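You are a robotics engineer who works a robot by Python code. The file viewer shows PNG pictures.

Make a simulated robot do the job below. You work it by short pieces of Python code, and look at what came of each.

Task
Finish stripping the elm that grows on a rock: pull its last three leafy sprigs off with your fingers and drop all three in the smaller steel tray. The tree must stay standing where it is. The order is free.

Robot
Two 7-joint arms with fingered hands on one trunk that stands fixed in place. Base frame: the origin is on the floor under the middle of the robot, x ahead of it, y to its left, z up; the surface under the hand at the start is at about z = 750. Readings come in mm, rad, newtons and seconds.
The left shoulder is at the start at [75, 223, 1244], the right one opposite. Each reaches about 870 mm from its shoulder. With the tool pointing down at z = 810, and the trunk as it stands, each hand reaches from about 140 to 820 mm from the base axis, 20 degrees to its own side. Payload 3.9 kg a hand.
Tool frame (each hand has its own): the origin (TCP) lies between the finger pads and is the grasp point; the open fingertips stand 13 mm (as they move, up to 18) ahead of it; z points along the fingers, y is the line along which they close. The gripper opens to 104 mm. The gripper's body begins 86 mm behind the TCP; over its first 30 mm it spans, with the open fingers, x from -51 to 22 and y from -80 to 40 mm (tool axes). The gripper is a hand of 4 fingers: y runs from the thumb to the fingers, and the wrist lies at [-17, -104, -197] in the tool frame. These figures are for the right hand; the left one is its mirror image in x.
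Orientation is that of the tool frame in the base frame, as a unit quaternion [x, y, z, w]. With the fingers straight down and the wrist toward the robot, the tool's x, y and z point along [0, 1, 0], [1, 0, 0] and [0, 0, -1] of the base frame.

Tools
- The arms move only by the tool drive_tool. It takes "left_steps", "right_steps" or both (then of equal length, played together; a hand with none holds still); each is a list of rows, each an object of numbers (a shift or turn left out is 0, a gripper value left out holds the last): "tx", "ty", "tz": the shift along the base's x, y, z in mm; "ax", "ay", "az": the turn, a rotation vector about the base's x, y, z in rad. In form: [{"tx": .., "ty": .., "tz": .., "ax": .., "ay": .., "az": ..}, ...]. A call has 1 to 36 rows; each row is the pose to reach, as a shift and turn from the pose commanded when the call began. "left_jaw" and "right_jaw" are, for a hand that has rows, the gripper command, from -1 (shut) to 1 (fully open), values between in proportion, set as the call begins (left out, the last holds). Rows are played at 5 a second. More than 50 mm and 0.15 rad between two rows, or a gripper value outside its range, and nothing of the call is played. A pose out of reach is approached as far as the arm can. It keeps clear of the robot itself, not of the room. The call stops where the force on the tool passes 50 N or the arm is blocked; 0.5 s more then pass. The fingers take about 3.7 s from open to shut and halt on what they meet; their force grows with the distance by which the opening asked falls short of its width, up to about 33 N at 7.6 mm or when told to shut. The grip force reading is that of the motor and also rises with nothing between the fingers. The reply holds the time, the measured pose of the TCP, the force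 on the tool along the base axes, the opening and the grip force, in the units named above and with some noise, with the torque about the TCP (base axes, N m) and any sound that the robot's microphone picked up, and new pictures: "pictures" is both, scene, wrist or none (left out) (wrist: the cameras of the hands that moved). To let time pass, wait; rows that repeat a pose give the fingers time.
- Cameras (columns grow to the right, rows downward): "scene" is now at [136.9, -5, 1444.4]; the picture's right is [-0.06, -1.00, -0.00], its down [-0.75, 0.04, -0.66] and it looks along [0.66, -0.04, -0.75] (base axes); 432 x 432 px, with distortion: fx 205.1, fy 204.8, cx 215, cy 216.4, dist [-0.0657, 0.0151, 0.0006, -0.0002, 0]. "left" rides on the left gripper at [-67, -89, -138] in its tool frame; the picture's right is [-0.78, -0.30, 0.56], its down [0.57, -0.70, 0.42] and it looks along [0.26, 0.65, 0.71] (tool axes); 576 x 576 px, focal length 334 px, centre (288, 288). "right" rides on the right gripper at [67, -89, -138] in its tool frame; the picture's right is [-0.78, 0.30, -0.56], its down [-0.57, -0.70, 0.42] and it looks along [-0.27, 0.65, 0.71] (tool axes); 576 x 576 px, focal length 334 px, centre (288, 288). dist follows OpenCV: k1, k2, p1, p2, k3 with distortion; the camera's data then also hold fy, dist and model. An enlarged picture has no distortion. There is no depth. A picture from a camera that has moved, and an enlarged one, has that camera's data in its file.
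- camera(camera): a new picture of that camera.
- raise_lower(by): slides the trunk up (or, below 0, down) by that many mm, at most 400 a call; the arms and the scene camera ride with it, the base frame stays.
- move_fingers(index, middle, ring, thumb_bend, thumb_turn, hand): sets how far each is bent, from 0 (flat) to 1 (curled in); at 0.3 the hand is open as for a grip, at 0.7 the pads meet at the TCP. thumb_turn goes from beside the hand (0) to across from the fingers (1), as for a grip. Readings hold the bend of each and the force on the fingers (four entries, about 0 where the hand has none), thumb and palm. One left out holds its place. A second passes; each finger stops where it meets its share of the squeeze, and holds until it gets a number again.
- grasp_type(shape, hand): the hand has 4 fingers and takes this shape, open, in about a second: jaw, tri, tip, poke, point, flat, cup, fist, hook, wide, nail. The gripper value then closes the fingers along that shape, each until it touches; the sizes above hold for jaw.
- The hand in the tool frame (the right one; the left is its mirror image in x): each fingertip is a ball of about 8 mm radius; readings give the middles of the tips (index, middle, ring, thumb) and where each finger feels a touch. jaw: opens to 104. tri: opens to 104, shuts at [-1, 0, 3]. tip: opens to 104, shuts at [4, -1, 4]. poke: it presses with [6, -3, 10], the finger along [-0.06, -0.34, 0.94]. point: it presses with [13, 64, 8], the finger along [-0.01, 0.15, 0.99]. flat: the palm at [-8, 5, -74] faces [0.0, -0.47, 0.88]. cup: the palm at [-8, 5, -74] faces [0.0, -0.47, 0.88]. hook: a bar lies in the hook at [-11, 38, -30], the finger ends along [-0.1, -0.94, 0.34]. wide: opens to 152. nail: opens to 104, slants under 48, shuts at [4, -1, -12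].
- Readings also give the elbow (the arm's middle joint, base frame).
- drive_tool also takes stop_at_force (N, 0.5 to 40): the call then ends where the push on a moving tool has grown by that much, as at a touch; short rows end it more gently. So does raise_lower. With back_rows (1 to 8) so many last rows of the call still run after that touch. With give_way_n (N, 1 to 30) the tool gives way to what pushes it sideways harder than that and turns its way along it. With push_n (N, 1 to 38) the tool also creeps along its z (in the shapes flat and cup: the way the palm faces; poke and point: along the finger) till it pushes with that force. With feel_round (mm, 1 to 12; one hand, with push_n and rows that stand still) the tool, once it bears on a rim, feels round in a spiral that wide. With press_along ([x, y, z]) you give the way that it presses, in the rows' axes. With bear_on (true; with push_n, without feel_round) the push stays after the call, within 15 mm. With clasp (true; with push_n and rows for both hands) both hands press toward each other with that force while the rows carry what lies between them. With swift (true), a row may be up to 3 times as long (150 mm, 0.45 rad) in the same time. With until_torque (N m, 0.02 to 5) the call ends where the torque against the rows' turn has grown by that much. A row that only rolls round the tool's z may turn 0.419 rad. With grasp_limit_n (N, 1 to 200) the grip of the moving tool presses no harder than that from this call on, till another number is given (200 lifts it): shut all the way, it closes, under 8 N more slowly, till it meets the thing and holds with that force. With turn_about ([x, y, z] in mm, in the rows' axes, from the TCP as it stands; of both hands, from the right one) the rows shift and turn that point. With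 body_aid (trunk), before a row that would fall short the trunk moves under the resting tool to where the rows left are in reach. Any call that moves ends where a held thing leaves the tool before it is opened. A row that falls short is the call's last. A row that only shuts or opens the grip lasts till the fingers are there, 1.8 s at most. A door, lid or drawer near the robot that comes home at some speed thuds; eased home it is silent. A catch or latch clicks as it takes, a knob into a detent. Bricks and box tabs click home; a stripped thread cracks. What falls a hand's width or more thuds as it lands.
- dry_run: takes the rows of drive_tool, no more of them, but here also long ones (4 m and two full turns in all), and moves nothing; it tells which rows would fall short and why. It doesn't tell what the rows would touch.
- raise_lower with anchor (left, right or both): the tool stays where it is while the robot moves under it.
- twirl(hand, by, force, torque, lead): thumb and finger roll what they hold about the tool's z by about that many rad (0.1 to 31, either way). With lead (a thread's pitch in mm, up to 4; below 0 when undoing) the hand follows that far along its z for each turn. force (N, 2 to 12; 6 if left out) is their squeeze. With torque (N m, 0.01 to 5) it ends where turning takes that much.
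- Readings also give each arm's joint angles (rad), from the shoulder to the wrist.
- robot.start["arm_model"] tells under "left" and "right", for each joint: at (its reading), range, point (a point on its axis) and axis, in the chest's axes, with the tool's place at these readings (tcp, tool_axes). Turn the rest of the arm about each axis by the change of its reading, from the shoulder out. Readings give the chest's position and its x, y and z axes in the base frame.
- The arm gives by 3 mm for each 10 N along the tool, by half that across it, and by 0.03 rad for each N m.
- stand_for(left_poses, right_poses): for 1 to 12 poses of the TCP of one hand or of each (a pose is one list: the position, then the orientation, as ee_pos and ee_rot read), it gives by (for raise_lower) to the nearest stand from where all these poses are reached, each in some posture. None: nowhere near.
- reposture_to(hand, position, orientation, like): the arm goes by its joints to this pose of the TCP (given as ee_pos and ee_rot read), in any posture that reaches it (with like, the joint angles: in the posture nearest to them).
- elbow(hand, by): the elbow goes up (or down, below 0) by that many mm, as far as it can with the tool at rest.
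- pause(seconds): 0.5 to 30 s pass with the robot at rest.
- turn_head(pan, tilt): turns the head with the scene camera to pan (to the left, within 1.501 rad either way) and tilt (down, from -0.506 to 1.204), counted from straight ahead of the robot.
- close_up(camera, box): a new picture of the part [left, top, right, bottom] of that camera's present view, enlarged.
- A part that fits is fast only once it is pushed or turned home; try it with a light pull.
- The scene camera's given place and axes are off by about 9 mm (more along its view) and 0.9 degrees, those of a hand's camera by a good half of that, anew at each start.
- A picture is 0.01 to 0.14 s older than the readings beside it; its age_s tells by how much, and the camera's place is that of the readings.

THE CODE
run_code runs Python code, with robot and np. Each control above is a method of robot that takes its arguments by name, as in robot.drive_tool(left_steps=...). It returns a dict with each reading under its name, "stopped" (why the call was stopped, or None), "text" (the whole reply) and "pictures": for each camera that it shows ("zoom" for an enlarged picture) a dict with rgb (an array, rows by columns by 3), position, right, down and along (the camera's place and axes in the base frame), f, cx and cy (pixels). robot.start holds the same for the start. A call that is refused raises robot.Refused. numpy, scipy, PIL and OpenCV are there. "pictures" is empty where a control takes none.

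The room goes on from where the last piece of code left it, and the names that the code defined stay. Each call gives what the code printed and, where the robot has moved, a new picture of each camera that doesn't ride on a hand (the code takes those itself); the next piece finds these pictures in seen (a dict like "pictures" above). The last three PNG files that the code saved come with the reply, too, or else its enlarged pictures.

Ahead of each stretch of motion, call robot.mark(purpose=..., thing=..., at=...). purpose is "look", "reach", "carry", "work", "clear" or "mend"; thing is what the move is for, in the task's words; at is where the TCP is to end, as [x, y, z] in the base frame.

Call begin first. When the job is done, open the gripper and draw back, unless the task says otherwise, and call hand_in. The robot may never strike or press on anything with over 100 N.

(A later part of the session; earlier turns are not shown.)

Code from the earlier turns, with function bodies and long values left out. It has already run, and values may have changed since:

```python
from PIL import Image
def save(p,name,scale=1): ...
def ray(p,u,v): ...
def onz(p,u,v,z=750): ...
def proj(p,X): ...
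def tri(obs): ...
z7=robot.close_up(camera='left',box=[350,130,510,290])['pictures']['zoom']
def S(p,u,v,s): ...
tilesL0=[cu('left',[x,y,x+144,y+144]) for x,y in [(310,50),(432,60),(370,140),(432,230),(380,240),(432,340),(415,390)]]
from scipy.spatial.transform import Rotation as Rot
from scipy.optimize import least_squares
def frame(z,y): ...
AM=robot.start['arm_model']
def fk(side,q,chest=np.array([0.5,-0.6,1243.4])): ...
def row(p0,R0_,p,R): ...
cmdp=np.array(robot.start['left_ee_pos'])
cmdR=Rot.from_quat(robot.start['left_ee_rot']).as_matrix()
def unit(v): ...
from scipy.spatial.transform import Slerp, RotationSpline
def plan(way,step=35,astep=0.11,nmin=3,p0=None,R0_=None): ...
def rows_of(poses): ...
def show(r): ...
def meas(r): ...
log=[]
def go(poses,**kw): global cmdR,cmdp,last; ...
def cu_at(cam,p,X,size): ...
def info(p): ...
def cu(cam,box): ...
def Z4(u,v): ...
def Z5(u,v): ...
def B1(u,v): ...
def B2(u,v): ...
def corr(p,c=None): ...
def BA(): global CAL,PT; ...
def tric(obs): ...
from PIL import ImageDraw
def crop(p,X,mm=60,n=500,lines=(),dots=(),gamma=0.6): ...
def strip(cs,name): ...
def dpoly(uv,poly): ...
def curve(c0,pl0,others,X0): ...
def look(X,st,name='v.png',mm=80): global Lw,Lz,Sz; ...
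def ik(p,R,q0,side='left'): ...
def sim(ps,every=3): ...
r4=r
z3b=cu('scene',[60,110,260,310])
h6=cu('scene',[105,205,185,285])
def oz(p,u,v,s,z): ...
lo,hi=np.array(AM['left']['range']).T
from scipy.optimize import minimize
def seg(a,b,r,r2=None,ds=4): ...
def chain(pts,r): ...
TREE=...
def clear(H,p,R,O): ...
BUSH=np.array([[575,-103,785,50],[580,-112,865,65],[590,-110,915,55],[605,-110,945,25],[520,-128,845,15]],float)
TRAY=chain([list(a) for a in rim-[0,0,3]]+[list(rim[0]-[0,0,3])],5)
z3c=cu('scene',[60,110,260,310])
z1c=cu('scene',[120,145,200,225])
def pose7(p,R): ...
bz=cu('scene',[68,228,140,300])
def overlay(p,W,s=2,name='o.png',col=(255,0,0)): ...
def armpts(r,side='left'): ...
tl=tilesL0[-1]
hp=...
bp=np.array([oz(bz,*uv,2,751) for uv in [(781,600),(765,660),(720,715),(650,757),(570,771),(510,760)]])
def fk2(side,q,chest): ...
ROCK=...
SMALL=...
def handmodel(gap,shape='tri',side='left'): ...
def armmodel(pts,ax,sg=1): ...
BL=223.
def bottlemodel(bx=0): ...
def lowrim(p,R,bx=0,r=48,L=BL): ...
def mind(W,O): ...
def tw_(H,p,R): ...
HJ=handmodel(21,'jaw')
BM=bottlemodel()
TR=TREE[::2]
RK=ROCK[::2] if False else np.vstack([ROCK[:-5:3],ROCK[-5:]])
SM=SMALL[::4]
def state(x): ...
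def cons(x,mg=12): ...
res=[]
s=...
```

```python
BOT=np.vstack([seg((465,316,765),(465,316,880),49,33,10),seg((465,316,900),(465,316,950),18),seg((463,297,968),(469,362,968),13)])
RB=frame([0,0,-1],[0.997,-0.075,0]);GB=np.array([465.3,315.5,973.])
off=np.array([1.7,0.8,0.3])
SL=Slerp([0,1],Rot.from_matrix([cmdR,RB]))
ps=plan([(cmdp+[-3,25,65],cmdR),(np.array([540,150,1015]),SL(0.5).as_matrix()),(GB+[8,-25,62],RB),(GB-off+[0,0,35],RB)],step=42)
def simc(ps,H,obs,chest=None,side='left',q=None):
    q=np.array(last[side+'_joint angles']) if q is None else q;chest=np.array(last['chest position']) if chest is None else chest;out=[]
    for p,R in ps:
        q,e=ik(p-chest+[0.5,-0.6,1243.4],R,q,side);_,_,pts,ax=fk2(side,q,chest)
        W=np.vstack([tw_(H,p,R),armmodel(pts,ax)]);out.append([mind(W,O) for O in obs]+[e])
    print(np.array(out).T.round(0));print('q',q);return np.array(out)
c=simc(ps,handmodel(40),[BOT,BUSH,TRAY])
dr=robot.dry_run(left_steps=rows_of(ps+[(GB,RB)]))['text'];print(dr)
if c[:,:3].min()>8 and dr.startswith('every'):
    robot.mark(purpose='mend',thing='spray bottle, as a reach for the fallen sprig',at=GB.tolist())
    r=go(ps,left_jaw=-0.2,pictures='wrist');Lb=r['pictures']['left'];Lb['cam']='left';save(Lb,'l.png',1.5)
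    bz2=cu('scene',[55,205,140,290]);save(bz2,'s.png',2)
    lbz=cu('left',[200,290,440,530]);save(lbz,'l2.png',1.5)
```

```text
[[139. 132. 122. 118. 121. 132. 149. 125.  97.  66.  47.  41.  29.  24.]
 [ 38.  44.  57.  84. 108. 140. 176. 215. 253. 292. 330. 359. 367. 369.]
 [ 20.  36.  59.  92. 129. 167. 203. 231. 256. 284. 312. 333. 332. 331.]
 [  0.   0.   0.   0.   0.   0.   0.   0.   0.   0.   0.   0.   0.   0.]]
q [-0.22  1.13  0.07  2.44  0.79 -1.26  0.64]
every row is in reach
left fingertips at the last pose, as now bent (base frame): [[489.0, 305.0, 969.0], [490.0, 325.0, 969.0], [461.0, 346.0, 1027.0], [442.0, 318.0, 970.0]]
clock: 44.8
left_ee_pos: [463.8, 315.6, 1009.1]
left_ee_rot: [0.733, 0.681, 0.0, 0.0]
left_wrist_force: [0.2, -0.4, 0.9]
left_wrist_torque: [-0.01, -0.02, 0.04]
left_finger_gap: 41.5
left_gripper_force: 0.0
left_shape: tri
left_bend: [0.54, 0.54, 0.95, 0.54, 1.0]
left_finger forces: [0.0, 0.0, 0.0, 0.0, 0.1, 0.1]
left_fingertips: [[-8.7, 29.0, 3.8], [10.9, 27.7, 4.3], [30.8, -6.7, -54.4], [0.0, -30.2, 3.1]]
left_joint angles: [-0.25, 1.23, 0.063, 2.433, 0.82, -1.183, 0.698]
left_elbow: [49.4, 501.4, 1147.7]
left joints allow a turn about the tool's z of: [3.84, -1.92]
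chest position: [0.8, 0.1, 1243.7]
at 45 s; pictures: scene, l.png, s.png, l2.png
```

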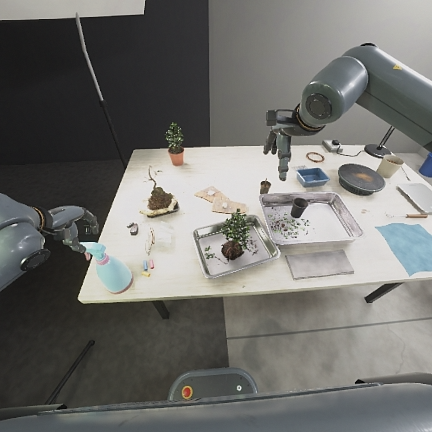

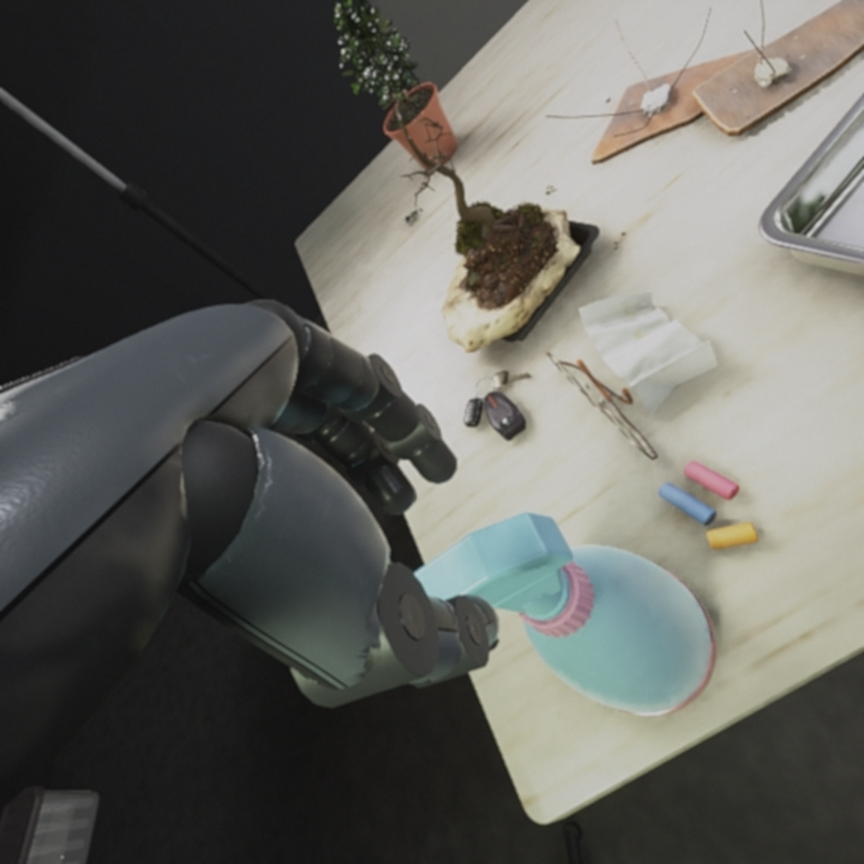

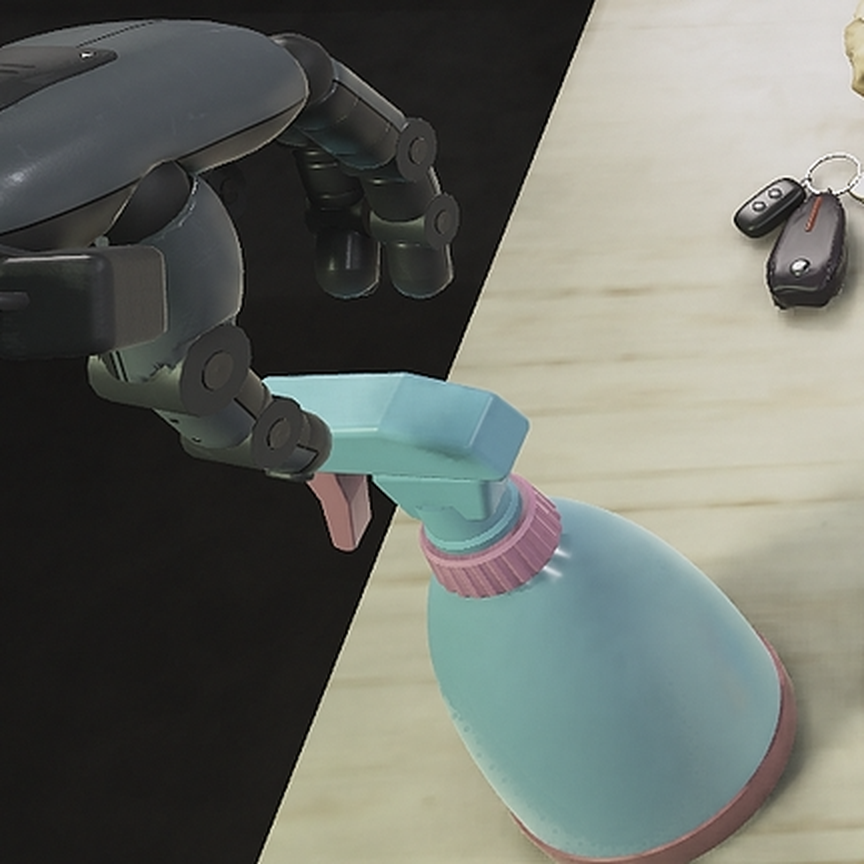

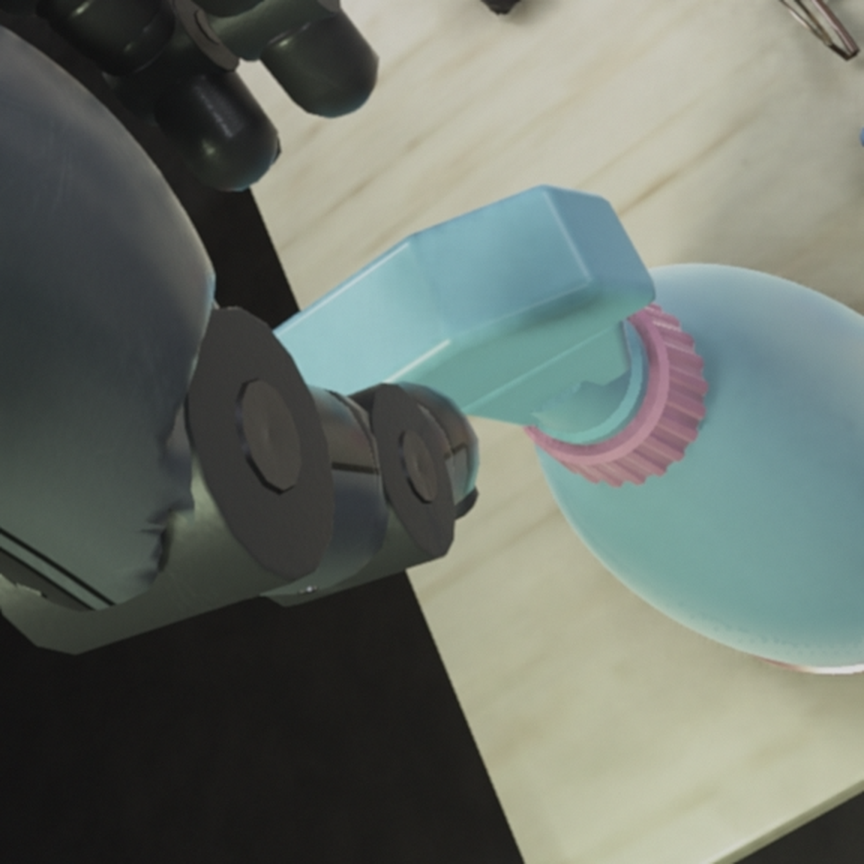

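```python
h3p={'ridge far':(415,236),'ridge near':(450,340),'back far':(543,188),'back near':(588,283),'back low far':(612,203),'back low near':(654,298)}
for k,c in h3p.items(): print(k,*tric([S(bz,*hp[k][0],2),S(tl,*hp[k][1],1.5),S(lbz,*c,1.5)]))
rk=cu('left',[260,90,420,250]);save(rk,'a.png',1.5)
gl=cu('left',[300,170,490,360]);save(gl,'b.png',1.5)
```

```text
ridge far [474.12 313.01 981.84] [1.4, 1.3, 0.2]
ridge near [456.63 316.34 978.79] [1.3, 1.6, 0.5]
back far [471.92 291.94 973.36] [1.2, 0.8, 0.6]
back near [454.17 293.8  972.21] [0.8, 0.8, 0.9]
back low far [471.64 287.16 957.11] [0.7, 0.3, 0.6]
back low near [453.56 289.16 956.97] [1.2, 0.7, 0.8]
at 45 s; pictures: a.png, b.png
```

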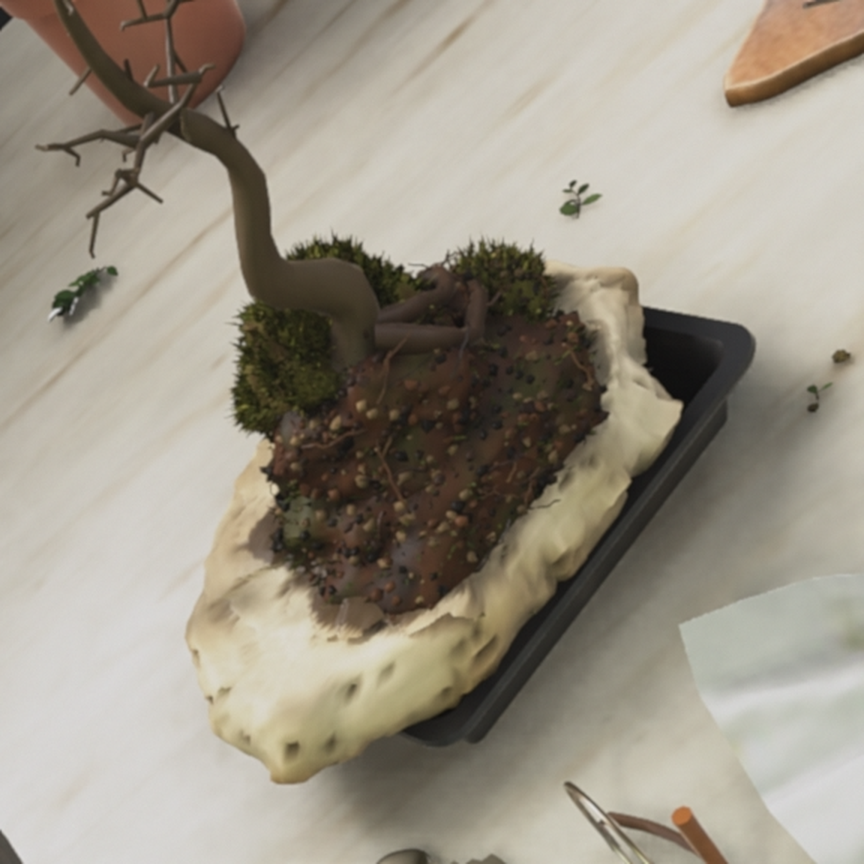

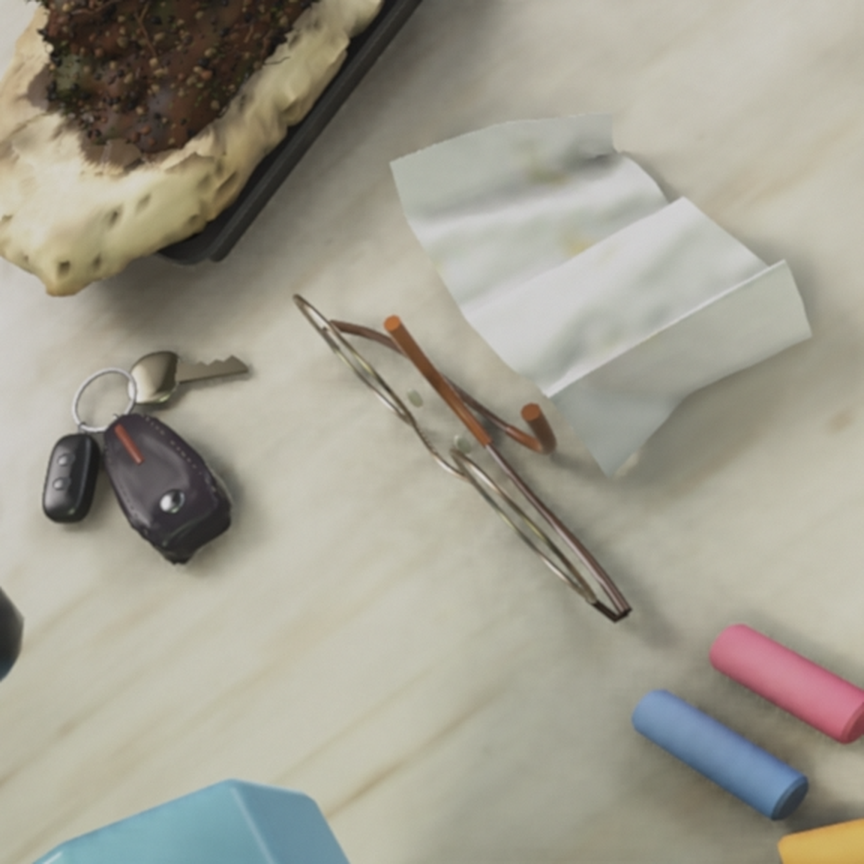

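```python
for n,o in {'dimple':[(353,688),(370,720),(268,727)],'dimple2':[(292,750),(315,763),(222,718)],'stone':[(300,520),(318,572),(330,600)],'leftedge':[(187,635),(202,650),(215,650)]}.items():
    print(n,*tric([S(rk,*o[0],1.5),S(z7,*o[1],1.5),S(z1c,*o[2],2)]))
print('glasses',*tric([S(gl,297,297,1.5),S(h6,482,210,2)]),*tric([S(gl,392,322,1.5),S(h6,505,272,2)]),*tric([S(gl,622,615,1.5),S(h6,475,535,2)]))
off=meas(last)[0]-cmdp;print(off)
GB=np.array([465.4,315.0,972.])
r=go(plan([(GB-off,RB)],step=16))
r=go([(cmdp,cmdR)]*3,left_jaw=-1,grasp_limit_n=200);rgrip=r
print('----')
if r['left_finger_gap']>10:
    r=go([(cmdp+[0,0,s],cmdR) for s in (2,5,9,12,12,12,12)],stop_at_force=14)
bz3=cu('scene',[55,205,140,290]);save(bz3,'s.png',2)
lbz2=cu('left',[200,270,460,530]);save(lbz2,'l2.png',1.5)
```

```text
dimple [758.42 262.9  804.02] [1.7, 3.9, 5.5]
dimple2 [764.24 285.57 797.89] [1.2, 1.1, 0.9]
stone [816.21 244.51 816.51] [1.0, 2.6, 3.6]
leftedge [814.1  292.55 808.72] [5.9, 10.2, 15.8]
glasses [692.85 236.14 791.25] [0.4, 0.4] [659.14 221.58 794.45] [0.8, 0.8] [565.48 226.96 757.42] [0.1, 0.1]
[0.2 0.9 1.4]
clock: 46.1
left_ee_pos: [465.8, 315.2, 971.9]
left_ee_rot: [0.733, 0.681, -0.001, 0.0]
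left_wrist_force: [-0.1, 0.3, -1.3]
left_wrist_torque: [-0.02, 0.0, 0.0]
left_finger_gap: 41.5
left_gripper_force: 0.2
left_shape: tri
left_bend: [0.54, 0.54, 0.95, 0.54, 1.0]
left_finger forces: [0.0, 0.0, 0.1, 0.0, 0.1, 0.1]
left_fingertips: [[-8.7, 29.0, 3.8], [10.9, 27.7, 4.3], [30.8, -6.7, -54.4], [0.0, -30.2, 3.1]]
left_joint angles: [-0.253, 1.213, -0.052, 2.389, 0.714, -1.103, 0.714]
left_elbow: [47.3, 492.6, 1140.3]
left joints allow a turn about the tool's z of: [3.84, -1.92]
chest position: [0.8, 0.2, 1243.2]
clock: 48.3
left_ee_pos: [465.8, 315.4, 972.0]
left_ee_rot: [0.733, 0.681, 0.0, 0.0]
left_wrist_force: [0.5, -0.8, 0.7]
left_mean force: [-0.14, 0.02, 0.14]
left_wrist_torque: [0.03, -0.06, 0.0]
left_finger_gap: 13.7
left_gripper_force: 32.8
left_shape: tri
left_bend: [0.65, 0.65, 1.0, 0.62, 1.0]
left_finger forces: [15.5, 16.4, 0.0, 0.1, 32.2, 0.0]
left_fingertips: [[-8.5, 14.0, 4.4], [10.9, 15.0, 3.6], [30.8, -6.7, -62.1], [2.0, -16.8, 2.2]]
left_touch: [[-8.2, 10.3, 3.4], [10.8, 10.1, 4.0], -, [0.7, -12.2, 1.4]]
left_joint angles: [-0.255, 1.211, -0.052, 2.389, 0.71, -1.103, 0.714]
left_elbow: [47.3, 492.6, 1140.3]
left joints allow a turn about the tool's z of: [3.84, -1.92]
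chest position: [0.7, 0.2, 1243.2]
----
clock: 50.1
left_ee_pos: [467.5, 314.3, 982.8]
left_ee_rot: [0.733, 0.681, -0.001, 0.0]
left_wrist_force: [-0.2, 0.0, -3.0]
left_mean force: [-0.26, 0.08, -3.03]
left_wrist_torque: [-0.04, 0.0, -0.03]
left_finger_gap: 13.3
left_gripper_force: 32.8
left_shape: tri
left_bend: [0.65, 0.65, 1.0, 0.62, 1.0]
left_finger forces: [16.1, 15.6, 0.1, 0.0, 31.6, 0.1]
left_fingertips: [[-7.4, 14.9, 4.0], [10.9, 15.0, 3.6], [30.1, -5.6, -63.5], [-0.4, -16.7, 2.8]]
left_touch: [[-8.2, 10.1, 4.3], [10.8, 9.9, 4.2], -, [0.2, -11.2, 2.3]]
left_joint angles: [-0.25, 1.225, -0.017, 2.405, 0.749, -1.127, 0.714]
left_elbow: [49.8, 495.4, 1143.3]
left joints allow a turn about the tool's z of: [3.84, -1.92]
chest position: [1.0, 0.4, 1243.2]
at 51 s; pictures: scene, s.png, l2.png
```

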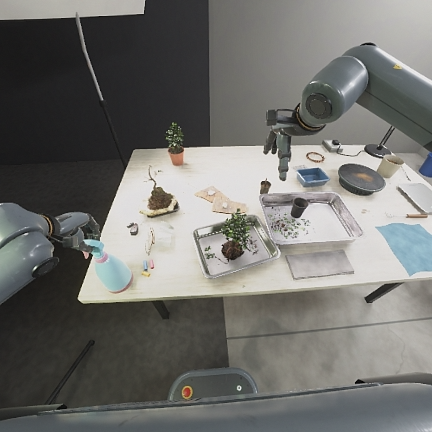

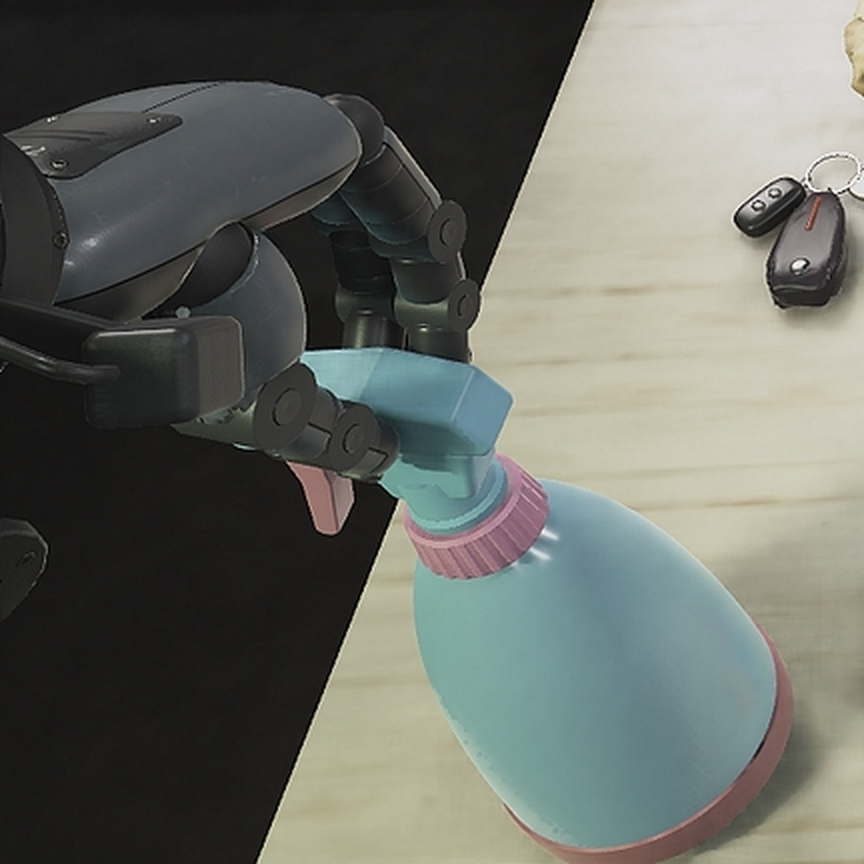

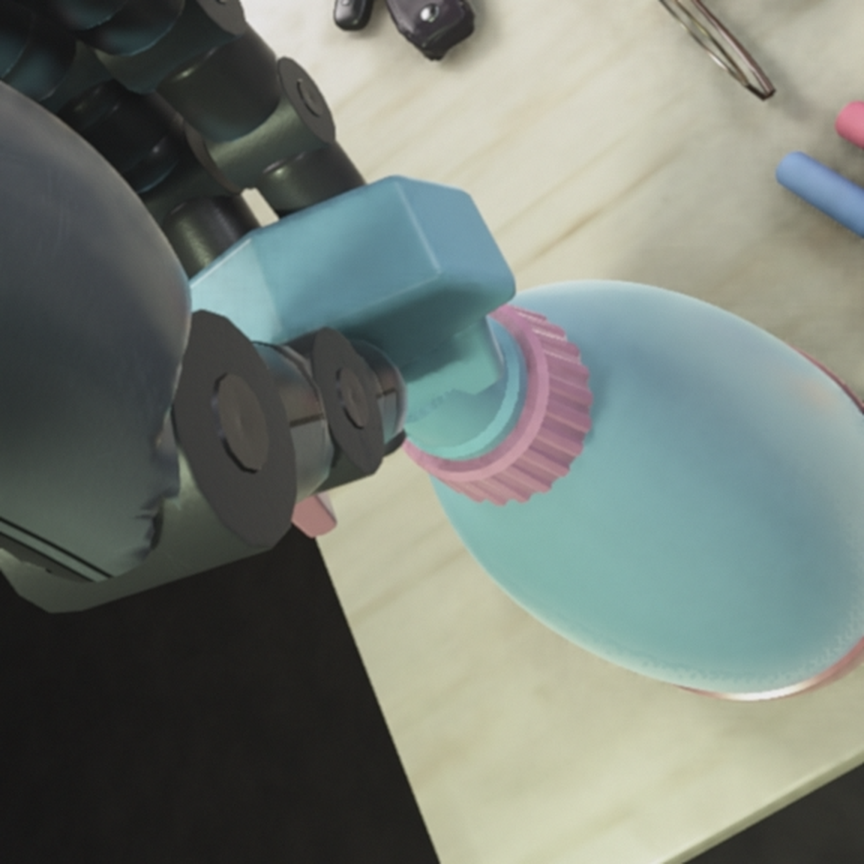

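```python
rlift=last
r=robot.move_fingers(ring=0.82,hand='left');last=r;log.append(r);show(r)
lbz3=cu('left',[200,270,460,530]);save(lbz3,'l2.png',1.5)
```

```text
clock: 52.5
left_ee_pos: [467.7, 314.3, 982.6]
left_ee_rot: [0.733, 0.681, -0.001, 0.0]
left_wrist_force: [0.3, -0.1, -3.3]
left_mean force: [0.42, 0.0, -2.94]
left_wrist_torque: [0.0, 0.0, 0.02]
left_finger_gap: 18.1
left_gripper_force: 31.3
left_shape: fingers
left_bend: [0.65, 0.66, 0.93, 0.62, 1.0]
left_finger forces: [16.8, 14.2, 0.1, 0.0, 30.9, 0.0]
left_fingertips: [[-7.4, 14.9, 4.0], [10.9, 13.3, 2.2], [29.6, -7.8, -49.5], [-1.9, -17.5, 2.2]]
left_touch: [[-8.0, 9.7, 4.4], [11.2, 8.7, 2.7], -, [-1.3, -11.9, 2.3]]
left_joint angles: [-0.25, 1.225, -0.017, 2.405, 0.749, -1.127, 0.714]
left_elbow: [49.8, 495.4, 1143.3]
chest position: [1.0, 0.4, 1243.2]
at 53 s; pictures: scene, l2.png
```

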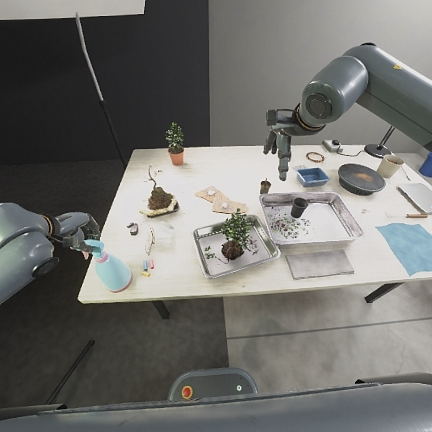

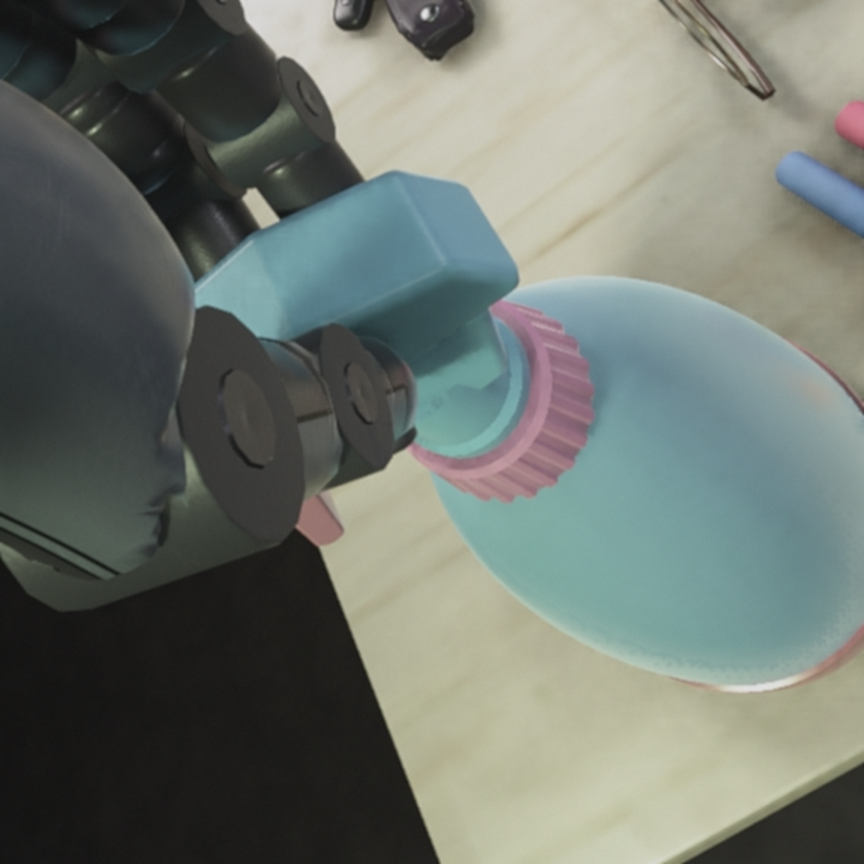

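```python
r=robot.pause(seconds=0.5);last=r;log.append(r);show(r)
lbz3=cu('left',[160,230,420,490]);save(lbz3,'l2.png',1.5)
save(cu('scene',[45,205,130,290]),'s.png',2)
```

```text
clock: 53.1
left_ee_pos: [467.7, 314.3, 982.6]
left_ee_rot: [0.733, 0.681, -0.001, 0.0]
left_wrist_force: [-0.4, 0.7, -3.1]
left_mean force: [0.07, -0.11, -2.91]
left_wrist_torque: [-0.01, -0.03, 0.05]
left_finger_gap: 18.1
left_gripper_force: 31.5
left_shape: fingers
left_bend: [0.65, 0.66, 0.92, 0.62, 1.0]
left_finger forces: [16.8, 14.1, 0.0, 0.0, 31.1, 0.0]
left_fingertips: [[-7.4, 14.9, 4.0], [10.9, 13.3, 2.2], [30.3, -9.2, -48.9], [-1.9, -17.5, 2.2]]
left_touch: [[-8.4, 10.7, 3.9], [11.1, 9.0, 3.2], -, [-1.0, -12.3, 2.2]]
left_joint angles: [-0.25, 1.225, -0.017, 2.405, 0.749, -1.127, 0.714]
left_elbow: [49.8, 495.4, 1143.3]
chest position: [1.1, 0.4, 1243.2]
at 53 s; pictures: scene, l2.png, s.png
```

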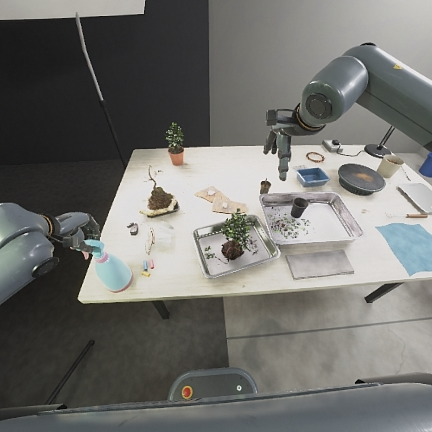

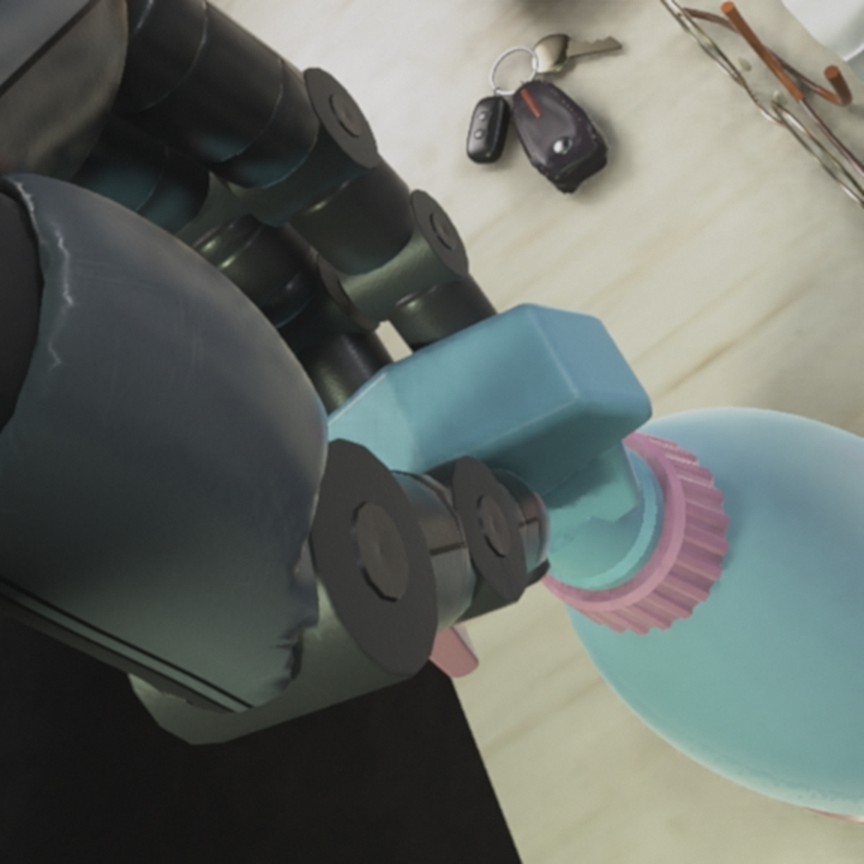

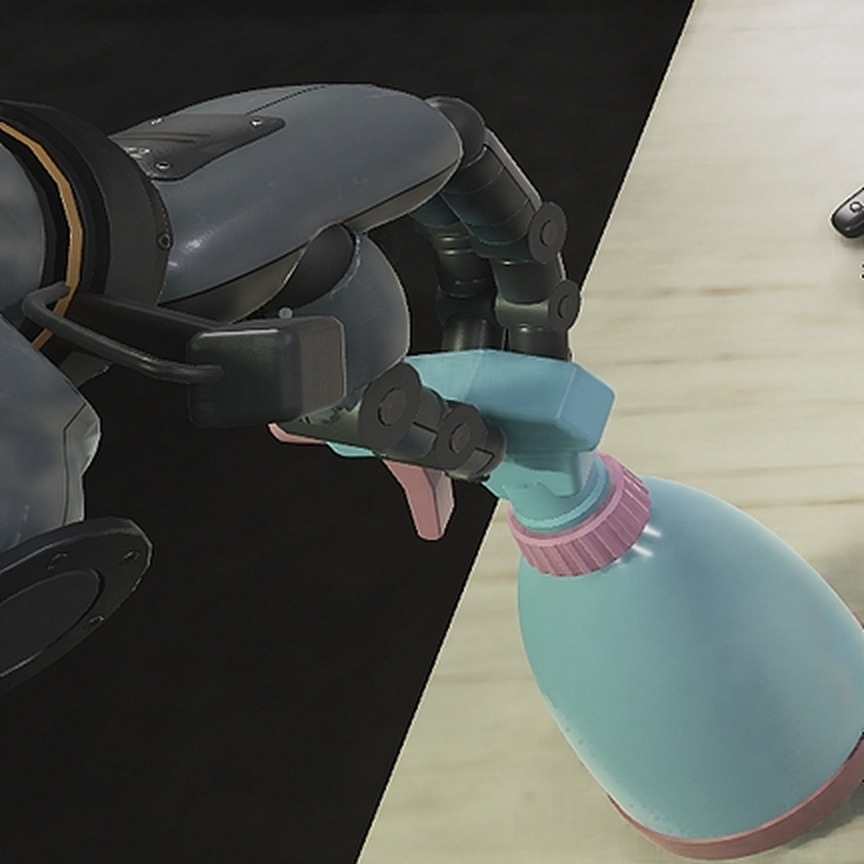

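```python
def brief(r,side='left'):
    print({k[len(side)+1:]:np.round(r[k],2).tolist() if k!=side+'_touch' else r[k] for k in [side+'_bend',side+'_finger forces',side+'_fingertips',side+'_touch',side+'_wrist_torque'] if k in r})
r=robot.move_fingers(ring=0.79,hand='left');last=r;log.append(r);print(r['clock'],r['stopped']);brief(r)
```

```text
54.1 None
{'bend': [0.65, 0.66, 0.87, 0.62, 1.0], 'finger forces': [16.9, 14.3, 0.1, 0.0, 31.1, 0.0], 'fingertips': [[-7.4, 14.9, 4.0], [10.9, 13.3, 2.2], [28.1, -10.6, -36.9], [-1.9, -17.5, 2.2]], 'touch': [[-8.1, 9.9, 4.8], [10.1, 9.8, 3.2], None, [-1.0, -12.7, 2.7]], 'wrist_torque': [0.0, 0.01, 0.0]}
at 54 s; pictures: scene
```

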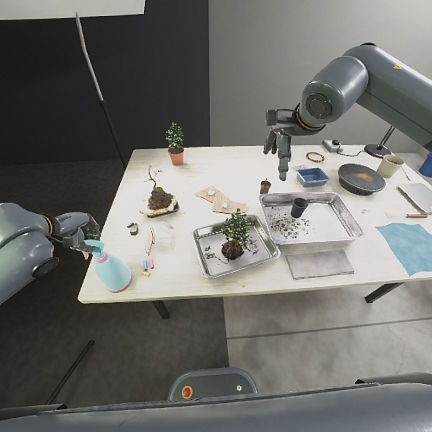

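```python
r=robot.move_fingers(ring=0.742,hand='left');last=r;log.append(r);print(r['clock'],r['stopped']);brief(r)
lbz3=cu('left',[160,230,420,490]);save(lbz3,'l2.png',1.5)
```

```text
55.2 None
{'bend': [0.65, 0.66, 0.8, 0.62, 1.0], 'finger forces': [16.9, 14.2, 0.1, 0.0, 31.2, 0.1], 'fingertips': [[-7.4, 14.9, 4.0], [10.9, 13.3, 2.2], [28.3, -8.5, -21.4], [-1.9, -17.5, 2.2]], 'touch': [[-8.1, 9.6, 3.8], [10.7, 9.3, 3.0], None, [-1.0, -12.5, 1.3]], 'wrist_torque': [-0.04, 0.0, 0.03]}
at 56 s; pictures: scene, l2.png
```

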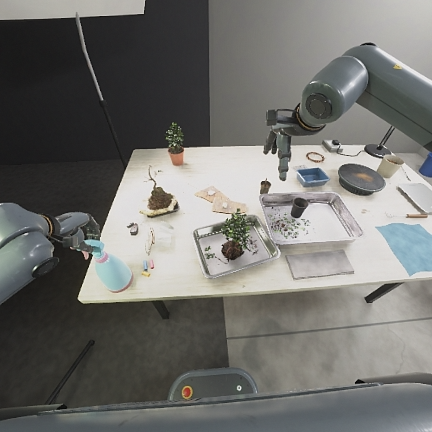

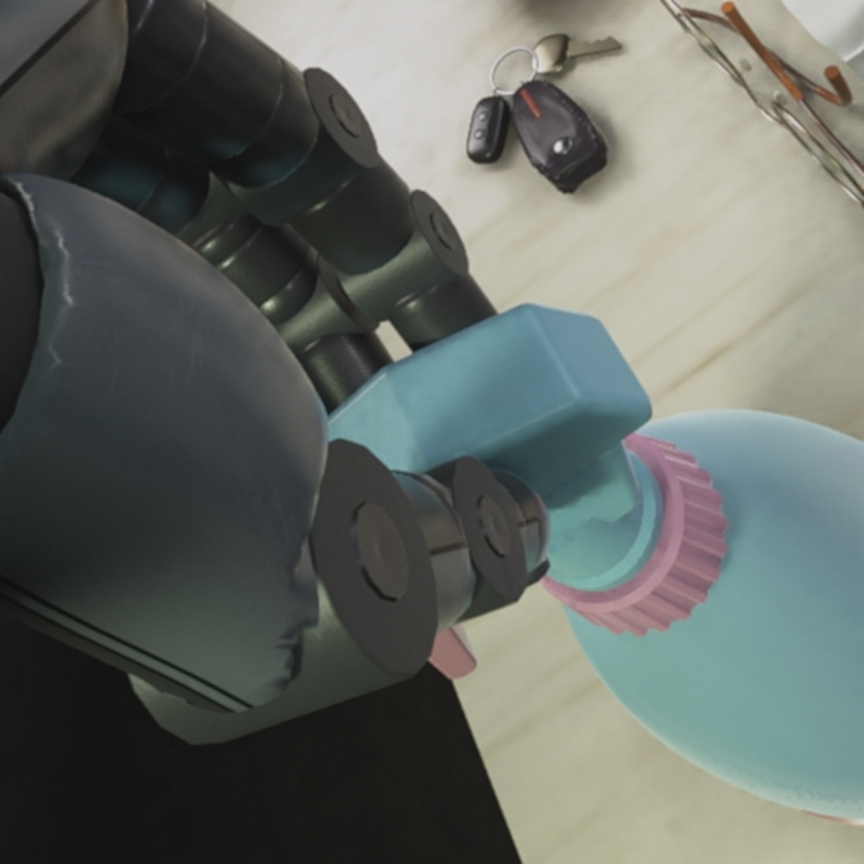

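```python
r=robot.move_fingers(ring=0.724,hand='left');last=r;log.append(r);print(r['clock'],r['stopped']);brief(r)
lbz4=cu('left',[160,230,420,490]);save(lbz4,'l2.png',1.5)
Lref=robot.camera(camera='left')['pictures']['left'];Lref['cam']='left';rref=r
Sref=cu('scene',[55,215,140,300]);save(Sref,'s.png',2)
# right arm when the trunk sinks
q=np.array(last['right_joint angles']);pR=np.array(last['right_ee_pos']);RRt=Rot.from_quat(last['right_ee_rot']).as_matrix()
for dz in (0,100,200,260,330):
    q,e=ik(pR+[0,0,dz],RRt,q,'right');print(dz,q,round(e,1),fk('right',q)[2][3]-[0,0,dz])
print(robot.dry_run(right_steps=[{'tz':float(z)} for z in (100,200,260,330)])['text'])
```

```text
57.9 None
{'bend': [0.65, 0.65, 0.76, 0.62, 1.0], 'finger forces': [17.7, 12.9, 6.3, 0.0, 30.4, 0.1], 'fingertips': [[-7.4, 14.9, 4.0], [10.5, 13.5, 4.7], [28.7, -4.4, -12.6], [-1.9, -17.5, 2.2]], 'touch': [[-8.5, 10.4, 3.8], [11.2, 8.9, 4.1], [25.6, -0.5, -5.2], [-0.8, -11.5, 3.3]], 'wrist_torque': [0.04, 0.0, -0.01]}
0 [ 1.12  1.3  -0.73  1.83 -1.92  1.39 -2.38] 0.0 [ 255.03 -458.1  1269.8 ]
100 [ 1.31  1.26 -0.68  1.69 -1.83  1.57 -2.47] 0.0 [ 271.42 -441.94 1202.4 ]
200 [ 1.55  1.18 -0.67  1.47 -1.81  1.75 -2.57] 0.0 [ 290.74 -412.73 1143.19]
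260 [ 1.71  1.11 -0.69  1.29 -1.83  1.83 -2.65] 0.0 [ 299.14 -388.02 1113.87]
330 [ 1.92  1.   -0.73  1.01 -1.89  1.91 -2.78] 0.0 [ 301.17 -350.17 1086.78]
every row is in reach
right fingertips at the last pose, as now bent (base frame): [[636.0, -175.0, 1475.0], [637.0, -198.0, 1474.0], [636.0, -222.0, 1478.0], [517.0, -187.0, 1478.0]]
at 58 s; pictures: scene, l2.png, s.png
```

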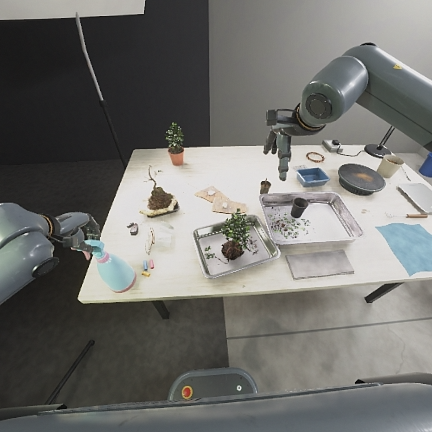

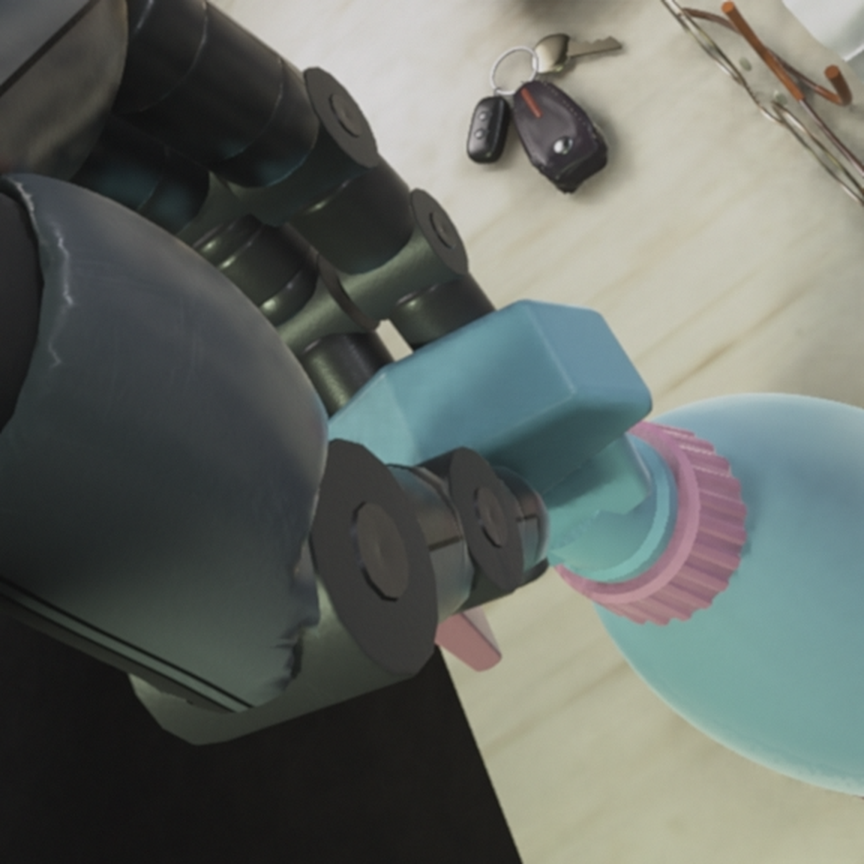

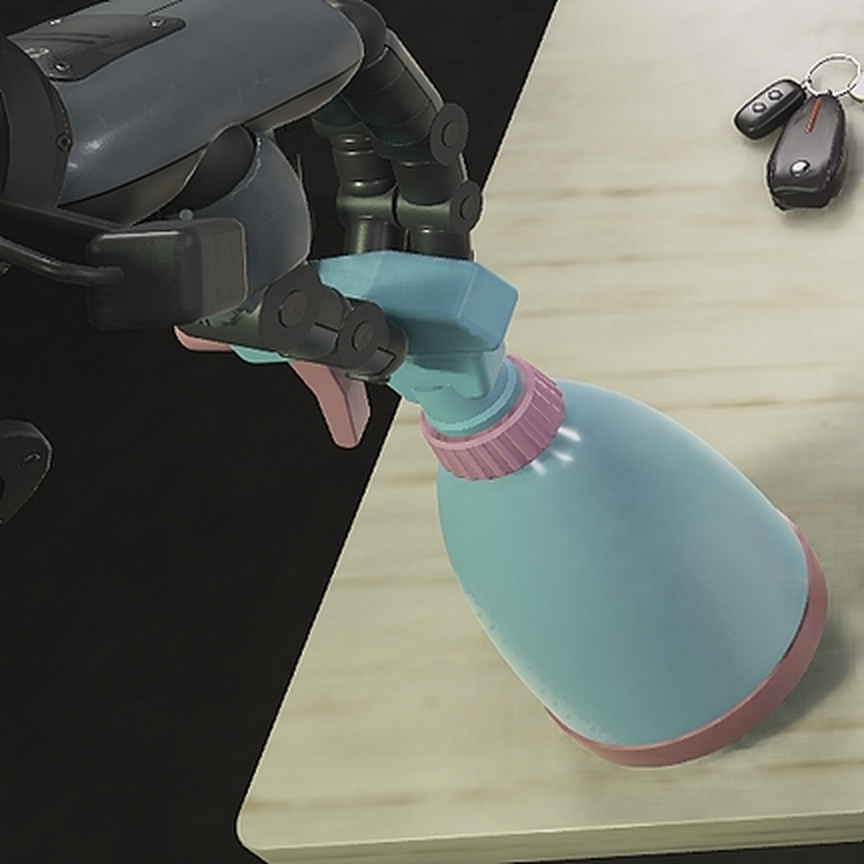

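```python
cmdpR=np.array(last['right_ee_pos']);cmdRR=Rot.from_quat(last['right_ee_rot']).as_matrix()
def ori(tilt,yaw,sup):
    t,yw,s=np.radians([tilt,yaw,sup])
    R=frame([np.sin(t),0,-np.cos(t)],[0,1,0])
    return Rot.from_rotvec([0,0,yw]).as_matrix()@R@Rot.from_rotvec([0,0,-s]).as_matrix()
print(ori(83,-17,34).T)
R1=ori(30,0,10);p1=np.array([610,388,1005.])
ps=plan([(cmdp+[25,20,22],Slerp([0,1],Rot.from_matrix([cmdR,R1]))(0.15).as_matrix()),(p1,R1)],step=22,astep=0.11)
RBt=Rot.from_rotvec([0,-0.1,0]).as_matrix()
print(len(ps));print(np.array([lowrim(p,R@RBt) for p,R in ps])[::2].T.round())
print(robot.dry_run(left_steps=rows_of(ps+[(p1+[0,0,z],R1) for z in (100,200,330)]+[(np.array([700,385,900+330]),ori(70,0,28)),(np.array([850,385,865+330]),ori(83,-5,34)),(np.array([925,310,826+330]),ori(83,-17,34))]))['text'])
sim(ps+[(p1+[0,0,z],R1) for z in (100,200,330)])
Rz=Rot.from_rotvec([0,0,0.4]).as_matrix();RR1=Rz@Rot.from_rotvec([0,-0.1,0]).as_matrix()@cmdRR
pR1=cmdpR+cmdRR@[-17,-104,-197]-RR1@[-17,-104,-197]+[20,30,-10];print(pR1)
print(robot.dry_run(right_steps=[row(cmdpR,cmdRR,pR1+[0,0,z],RR1) for z in (0,100,200,260,330)])['text'])
def camat(p,R,side):
    s=-1 if side=='left' else 1
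    return {'position':p+R@[67*s,-89,-138],'right':R@[-0.776,0.297*s,-0.557*s],'down':R@[-0.573*s,-0.701,0.424],'along':R@[-0.264*s,0.648,0.714],'f':334.2,'cx':288,'cy':288}
print(proj(camat(pR1,RR1,'right'),np.array([[1112,248,757],[950,360,757],[790,370,757],[900,320,850]])))
```

```text
[[-0.26 -0.51 -0.82]
 [ 0.18  0.81 -0.56]
 [ 0.95 -0.29 -0.12]]
20
[[468. 479. 503. 533. 565. 597. 628. 657. 683. 699.]
 [340. 341. 338. 339. 342. 349. 358. 369. 381. 390.]
 [758. 774. 777. 777. 779. 782. 785. 789. 793. 796.]]
every row is in reach
left fingertips at the last pose, as now bent (base frame): [[934.0, 326.0, 1154.0], [929.0, 315.0, 1139.0], [906.0, 296.0, 1136.0], [925.0, 297.0, 1167.0]]
0 [468. 316. 985.] [-0.25  1.22 -0.01  2.4   0.74 -1.13  0.73] 0.0 el [  50.  494. 1142.] wr [ 363.  339. 1181.] cam [ 375.  255. 1123.]
3 [ 493.  336. 1005.] [-0.18  1.16 -0.01  2.36  0.63 -1.22  0.98] 0.0 el [  61.  488. 1126.] wr [ 373.  342. 1193.] cam [ 411.  260. 1143.]
6 [ 519.  351. 1005.] [-0.09  1.07 -0.1   2.29  0.45 -1.33  1.26] 0.0 el [  80.  475. 1100.] wr [ 389.  335. 1186.] cam [ 453.  265. 1145.]
9 [ 545.  366. 1005.] [ 0.03  0.97 -0.18  2.2   0.3  -1.46  1.52] 0.0 el [ 107.  458. 1077.] wr [ 413.  324. 1180.] cam [ 497.  273. 1149.]
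12 [ 569.  378. 1005.] [ 0.15  0.87 -0.24  2.08  0.18 -1.61  1.76] 0.0 el [ 140.  436. 1058.] wr [ 443.  310. 1176.] cam [ 541.  285. 1154.]
15 [ 592.  385. 1005.] [ 0.28  0.75 -0.28  1.94  0.08 -1.75  2.  ] 0.0 el [ 177.  408. 1045.] wr [ 479.  295. 1175.] cam [ 581.  300. 1160.]
18 [ 609.  388. 1005.] [ 0.38  0.66 -0.3   1.81  0.02 -1.85  2.18] 0.0 el [ 207.  384. 1040.] wr [ 511.  283. 1176.] cam [ 610.  311. 1165.]
21 [ 610.  388. 1205.] [ 0.9   0.14  0.26  1.65 -0.7  -2.01  1.41] 0.0 el [ 329.  228. 1090.] wr [ 513.  282. 1376.] cam [ 612.  312. 1365.]
22 [ 610.  388. 1335.] [ 1.33  0.12  0.47  1.4  -0.96 -2.01  1.2 ] 0.0 el [ 375.  193. 1205.] wr [ 513.  282. 1506.] cam [ 612.  312. 1495.]
[ 599.31 -110.49 1150.07]
every row is in reach
right fingertips at the last pose, as now bent (base frame): [[649.0, -76.0, 1483.0], [659.0, -97.0, 1482.0], [667.0, -120.0, 1486.0], [544.0, -133.0, 1473.0]]
[[214.65 188.39]
 [129.88 159.42]
 [ 46.39 162.95]
 [133.09 141.01]]
at 58 s; pictures: scene
```

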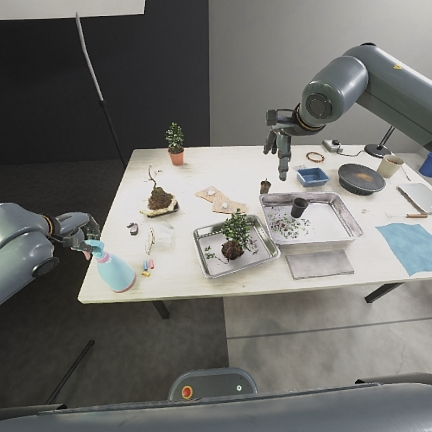

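```python
R1=ori(47,0,15);p1=np.array([655,388,965.])
ps=plan([(cmdp+[25,20,22],Slerp([0,1],Rot.from_matrix([cmdR,R1]))(0.12).as_matrix()),(np.array([570,375,1000.]),Slerp([0,1],Rot.from_matrix([cmdR,R1]))(0.6).as_matrix()),(p1,R1)],step=22,astep=0.11)
print(len(ps));print(np.array([lowrim(p,R) for p,R in ps])[::2].T.round())
BMt=np.c_[BM[:,:3]@RBt.T,BM[:,3]]
c=simc(ps,np.vstack([HJ,BM,BMt]),[TR,RK,SM])
simc([(p1+[0,0,z],R1) for z in (0,100,200,330)],HJ,[TR],q=np.array([0.38,0.66,-0.3,1.81,0.02,-1.85,2.18]))
n=len(ps);SLR=Slerp([0,1],Rot.from_matrix([cmdRR,RR1]));tt=np.clip(np.arange(1,n+1)/12,0,1);tt=tt*tt*(3-2*tt)
rr=[row(cmdpR,cmdRR,cmdpR+(pR1-cmdpR)*t,SLR(t).as_matrix()) for t in tt]
dr=robot.dry_run(left_steps=rows_of(ps),right_steps=rr)['text'];print(dr)
```

```text
22
[[442. 468. 501. 534. 569. 605. 643. 682. 721. 759. 782.]
 [353. 352. 347. 343. 342. 343. 346. 353. 364. 377. 387.]
 [762. 777. 776. 776. 778. 781. 785. 787. 785. 782. 778.]]
[[290. 283. 266. 249. 233. 217. 200. 184. 167. 152. 137. 123. 111. 101.  96.  94.  96. 101. 107. 113. 116. 117.]
 [242. 230. 212. 193. 175. 157. 140. 123. 106.  90.  75.  61.  49.  40.  34.  32.  31.  33.  35.  39.  43.  44.]
 [ 54.  45.  33.  21.  12.   7.   7.   9.  11.  11.   7.   6.   6.   7.  12.  21.  32.  43.  53.  63.  70.  72.]
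 [  0.   0.   0.   0.   0.   0.   0.   0.   0.   0.   0.   0.   0.   0.   0.   0.   0.   0.   0.   0.   0.   0.]]
q [ 0.31  0.44 -0.22  1.65 -0.28 -1.49  2.36]
[[172. 214. 269. 363.]
 [  0.   0.   0.   0.]]
q [ 1.    0.4   0.07  1.6  -0.34 -2.01  1.81]
every row is in reach
left fingertips at the last pose, as now bent (base frame): [[661.0, 405.0, 965.0], [649.0, 399.0, 952.0], [629.0, 377.0, 954.0], [662.0, 373.0, 968.0]]
right fingertips at the last pose, as now bent (base frame): [[649.0, -76.0, 1153.0], [659.0, -97.0, 1152.0], [667.0, -120.0, 1156.0], [544.0, -133.0, 1143.0]]
at 58 s; pictures: scene
```

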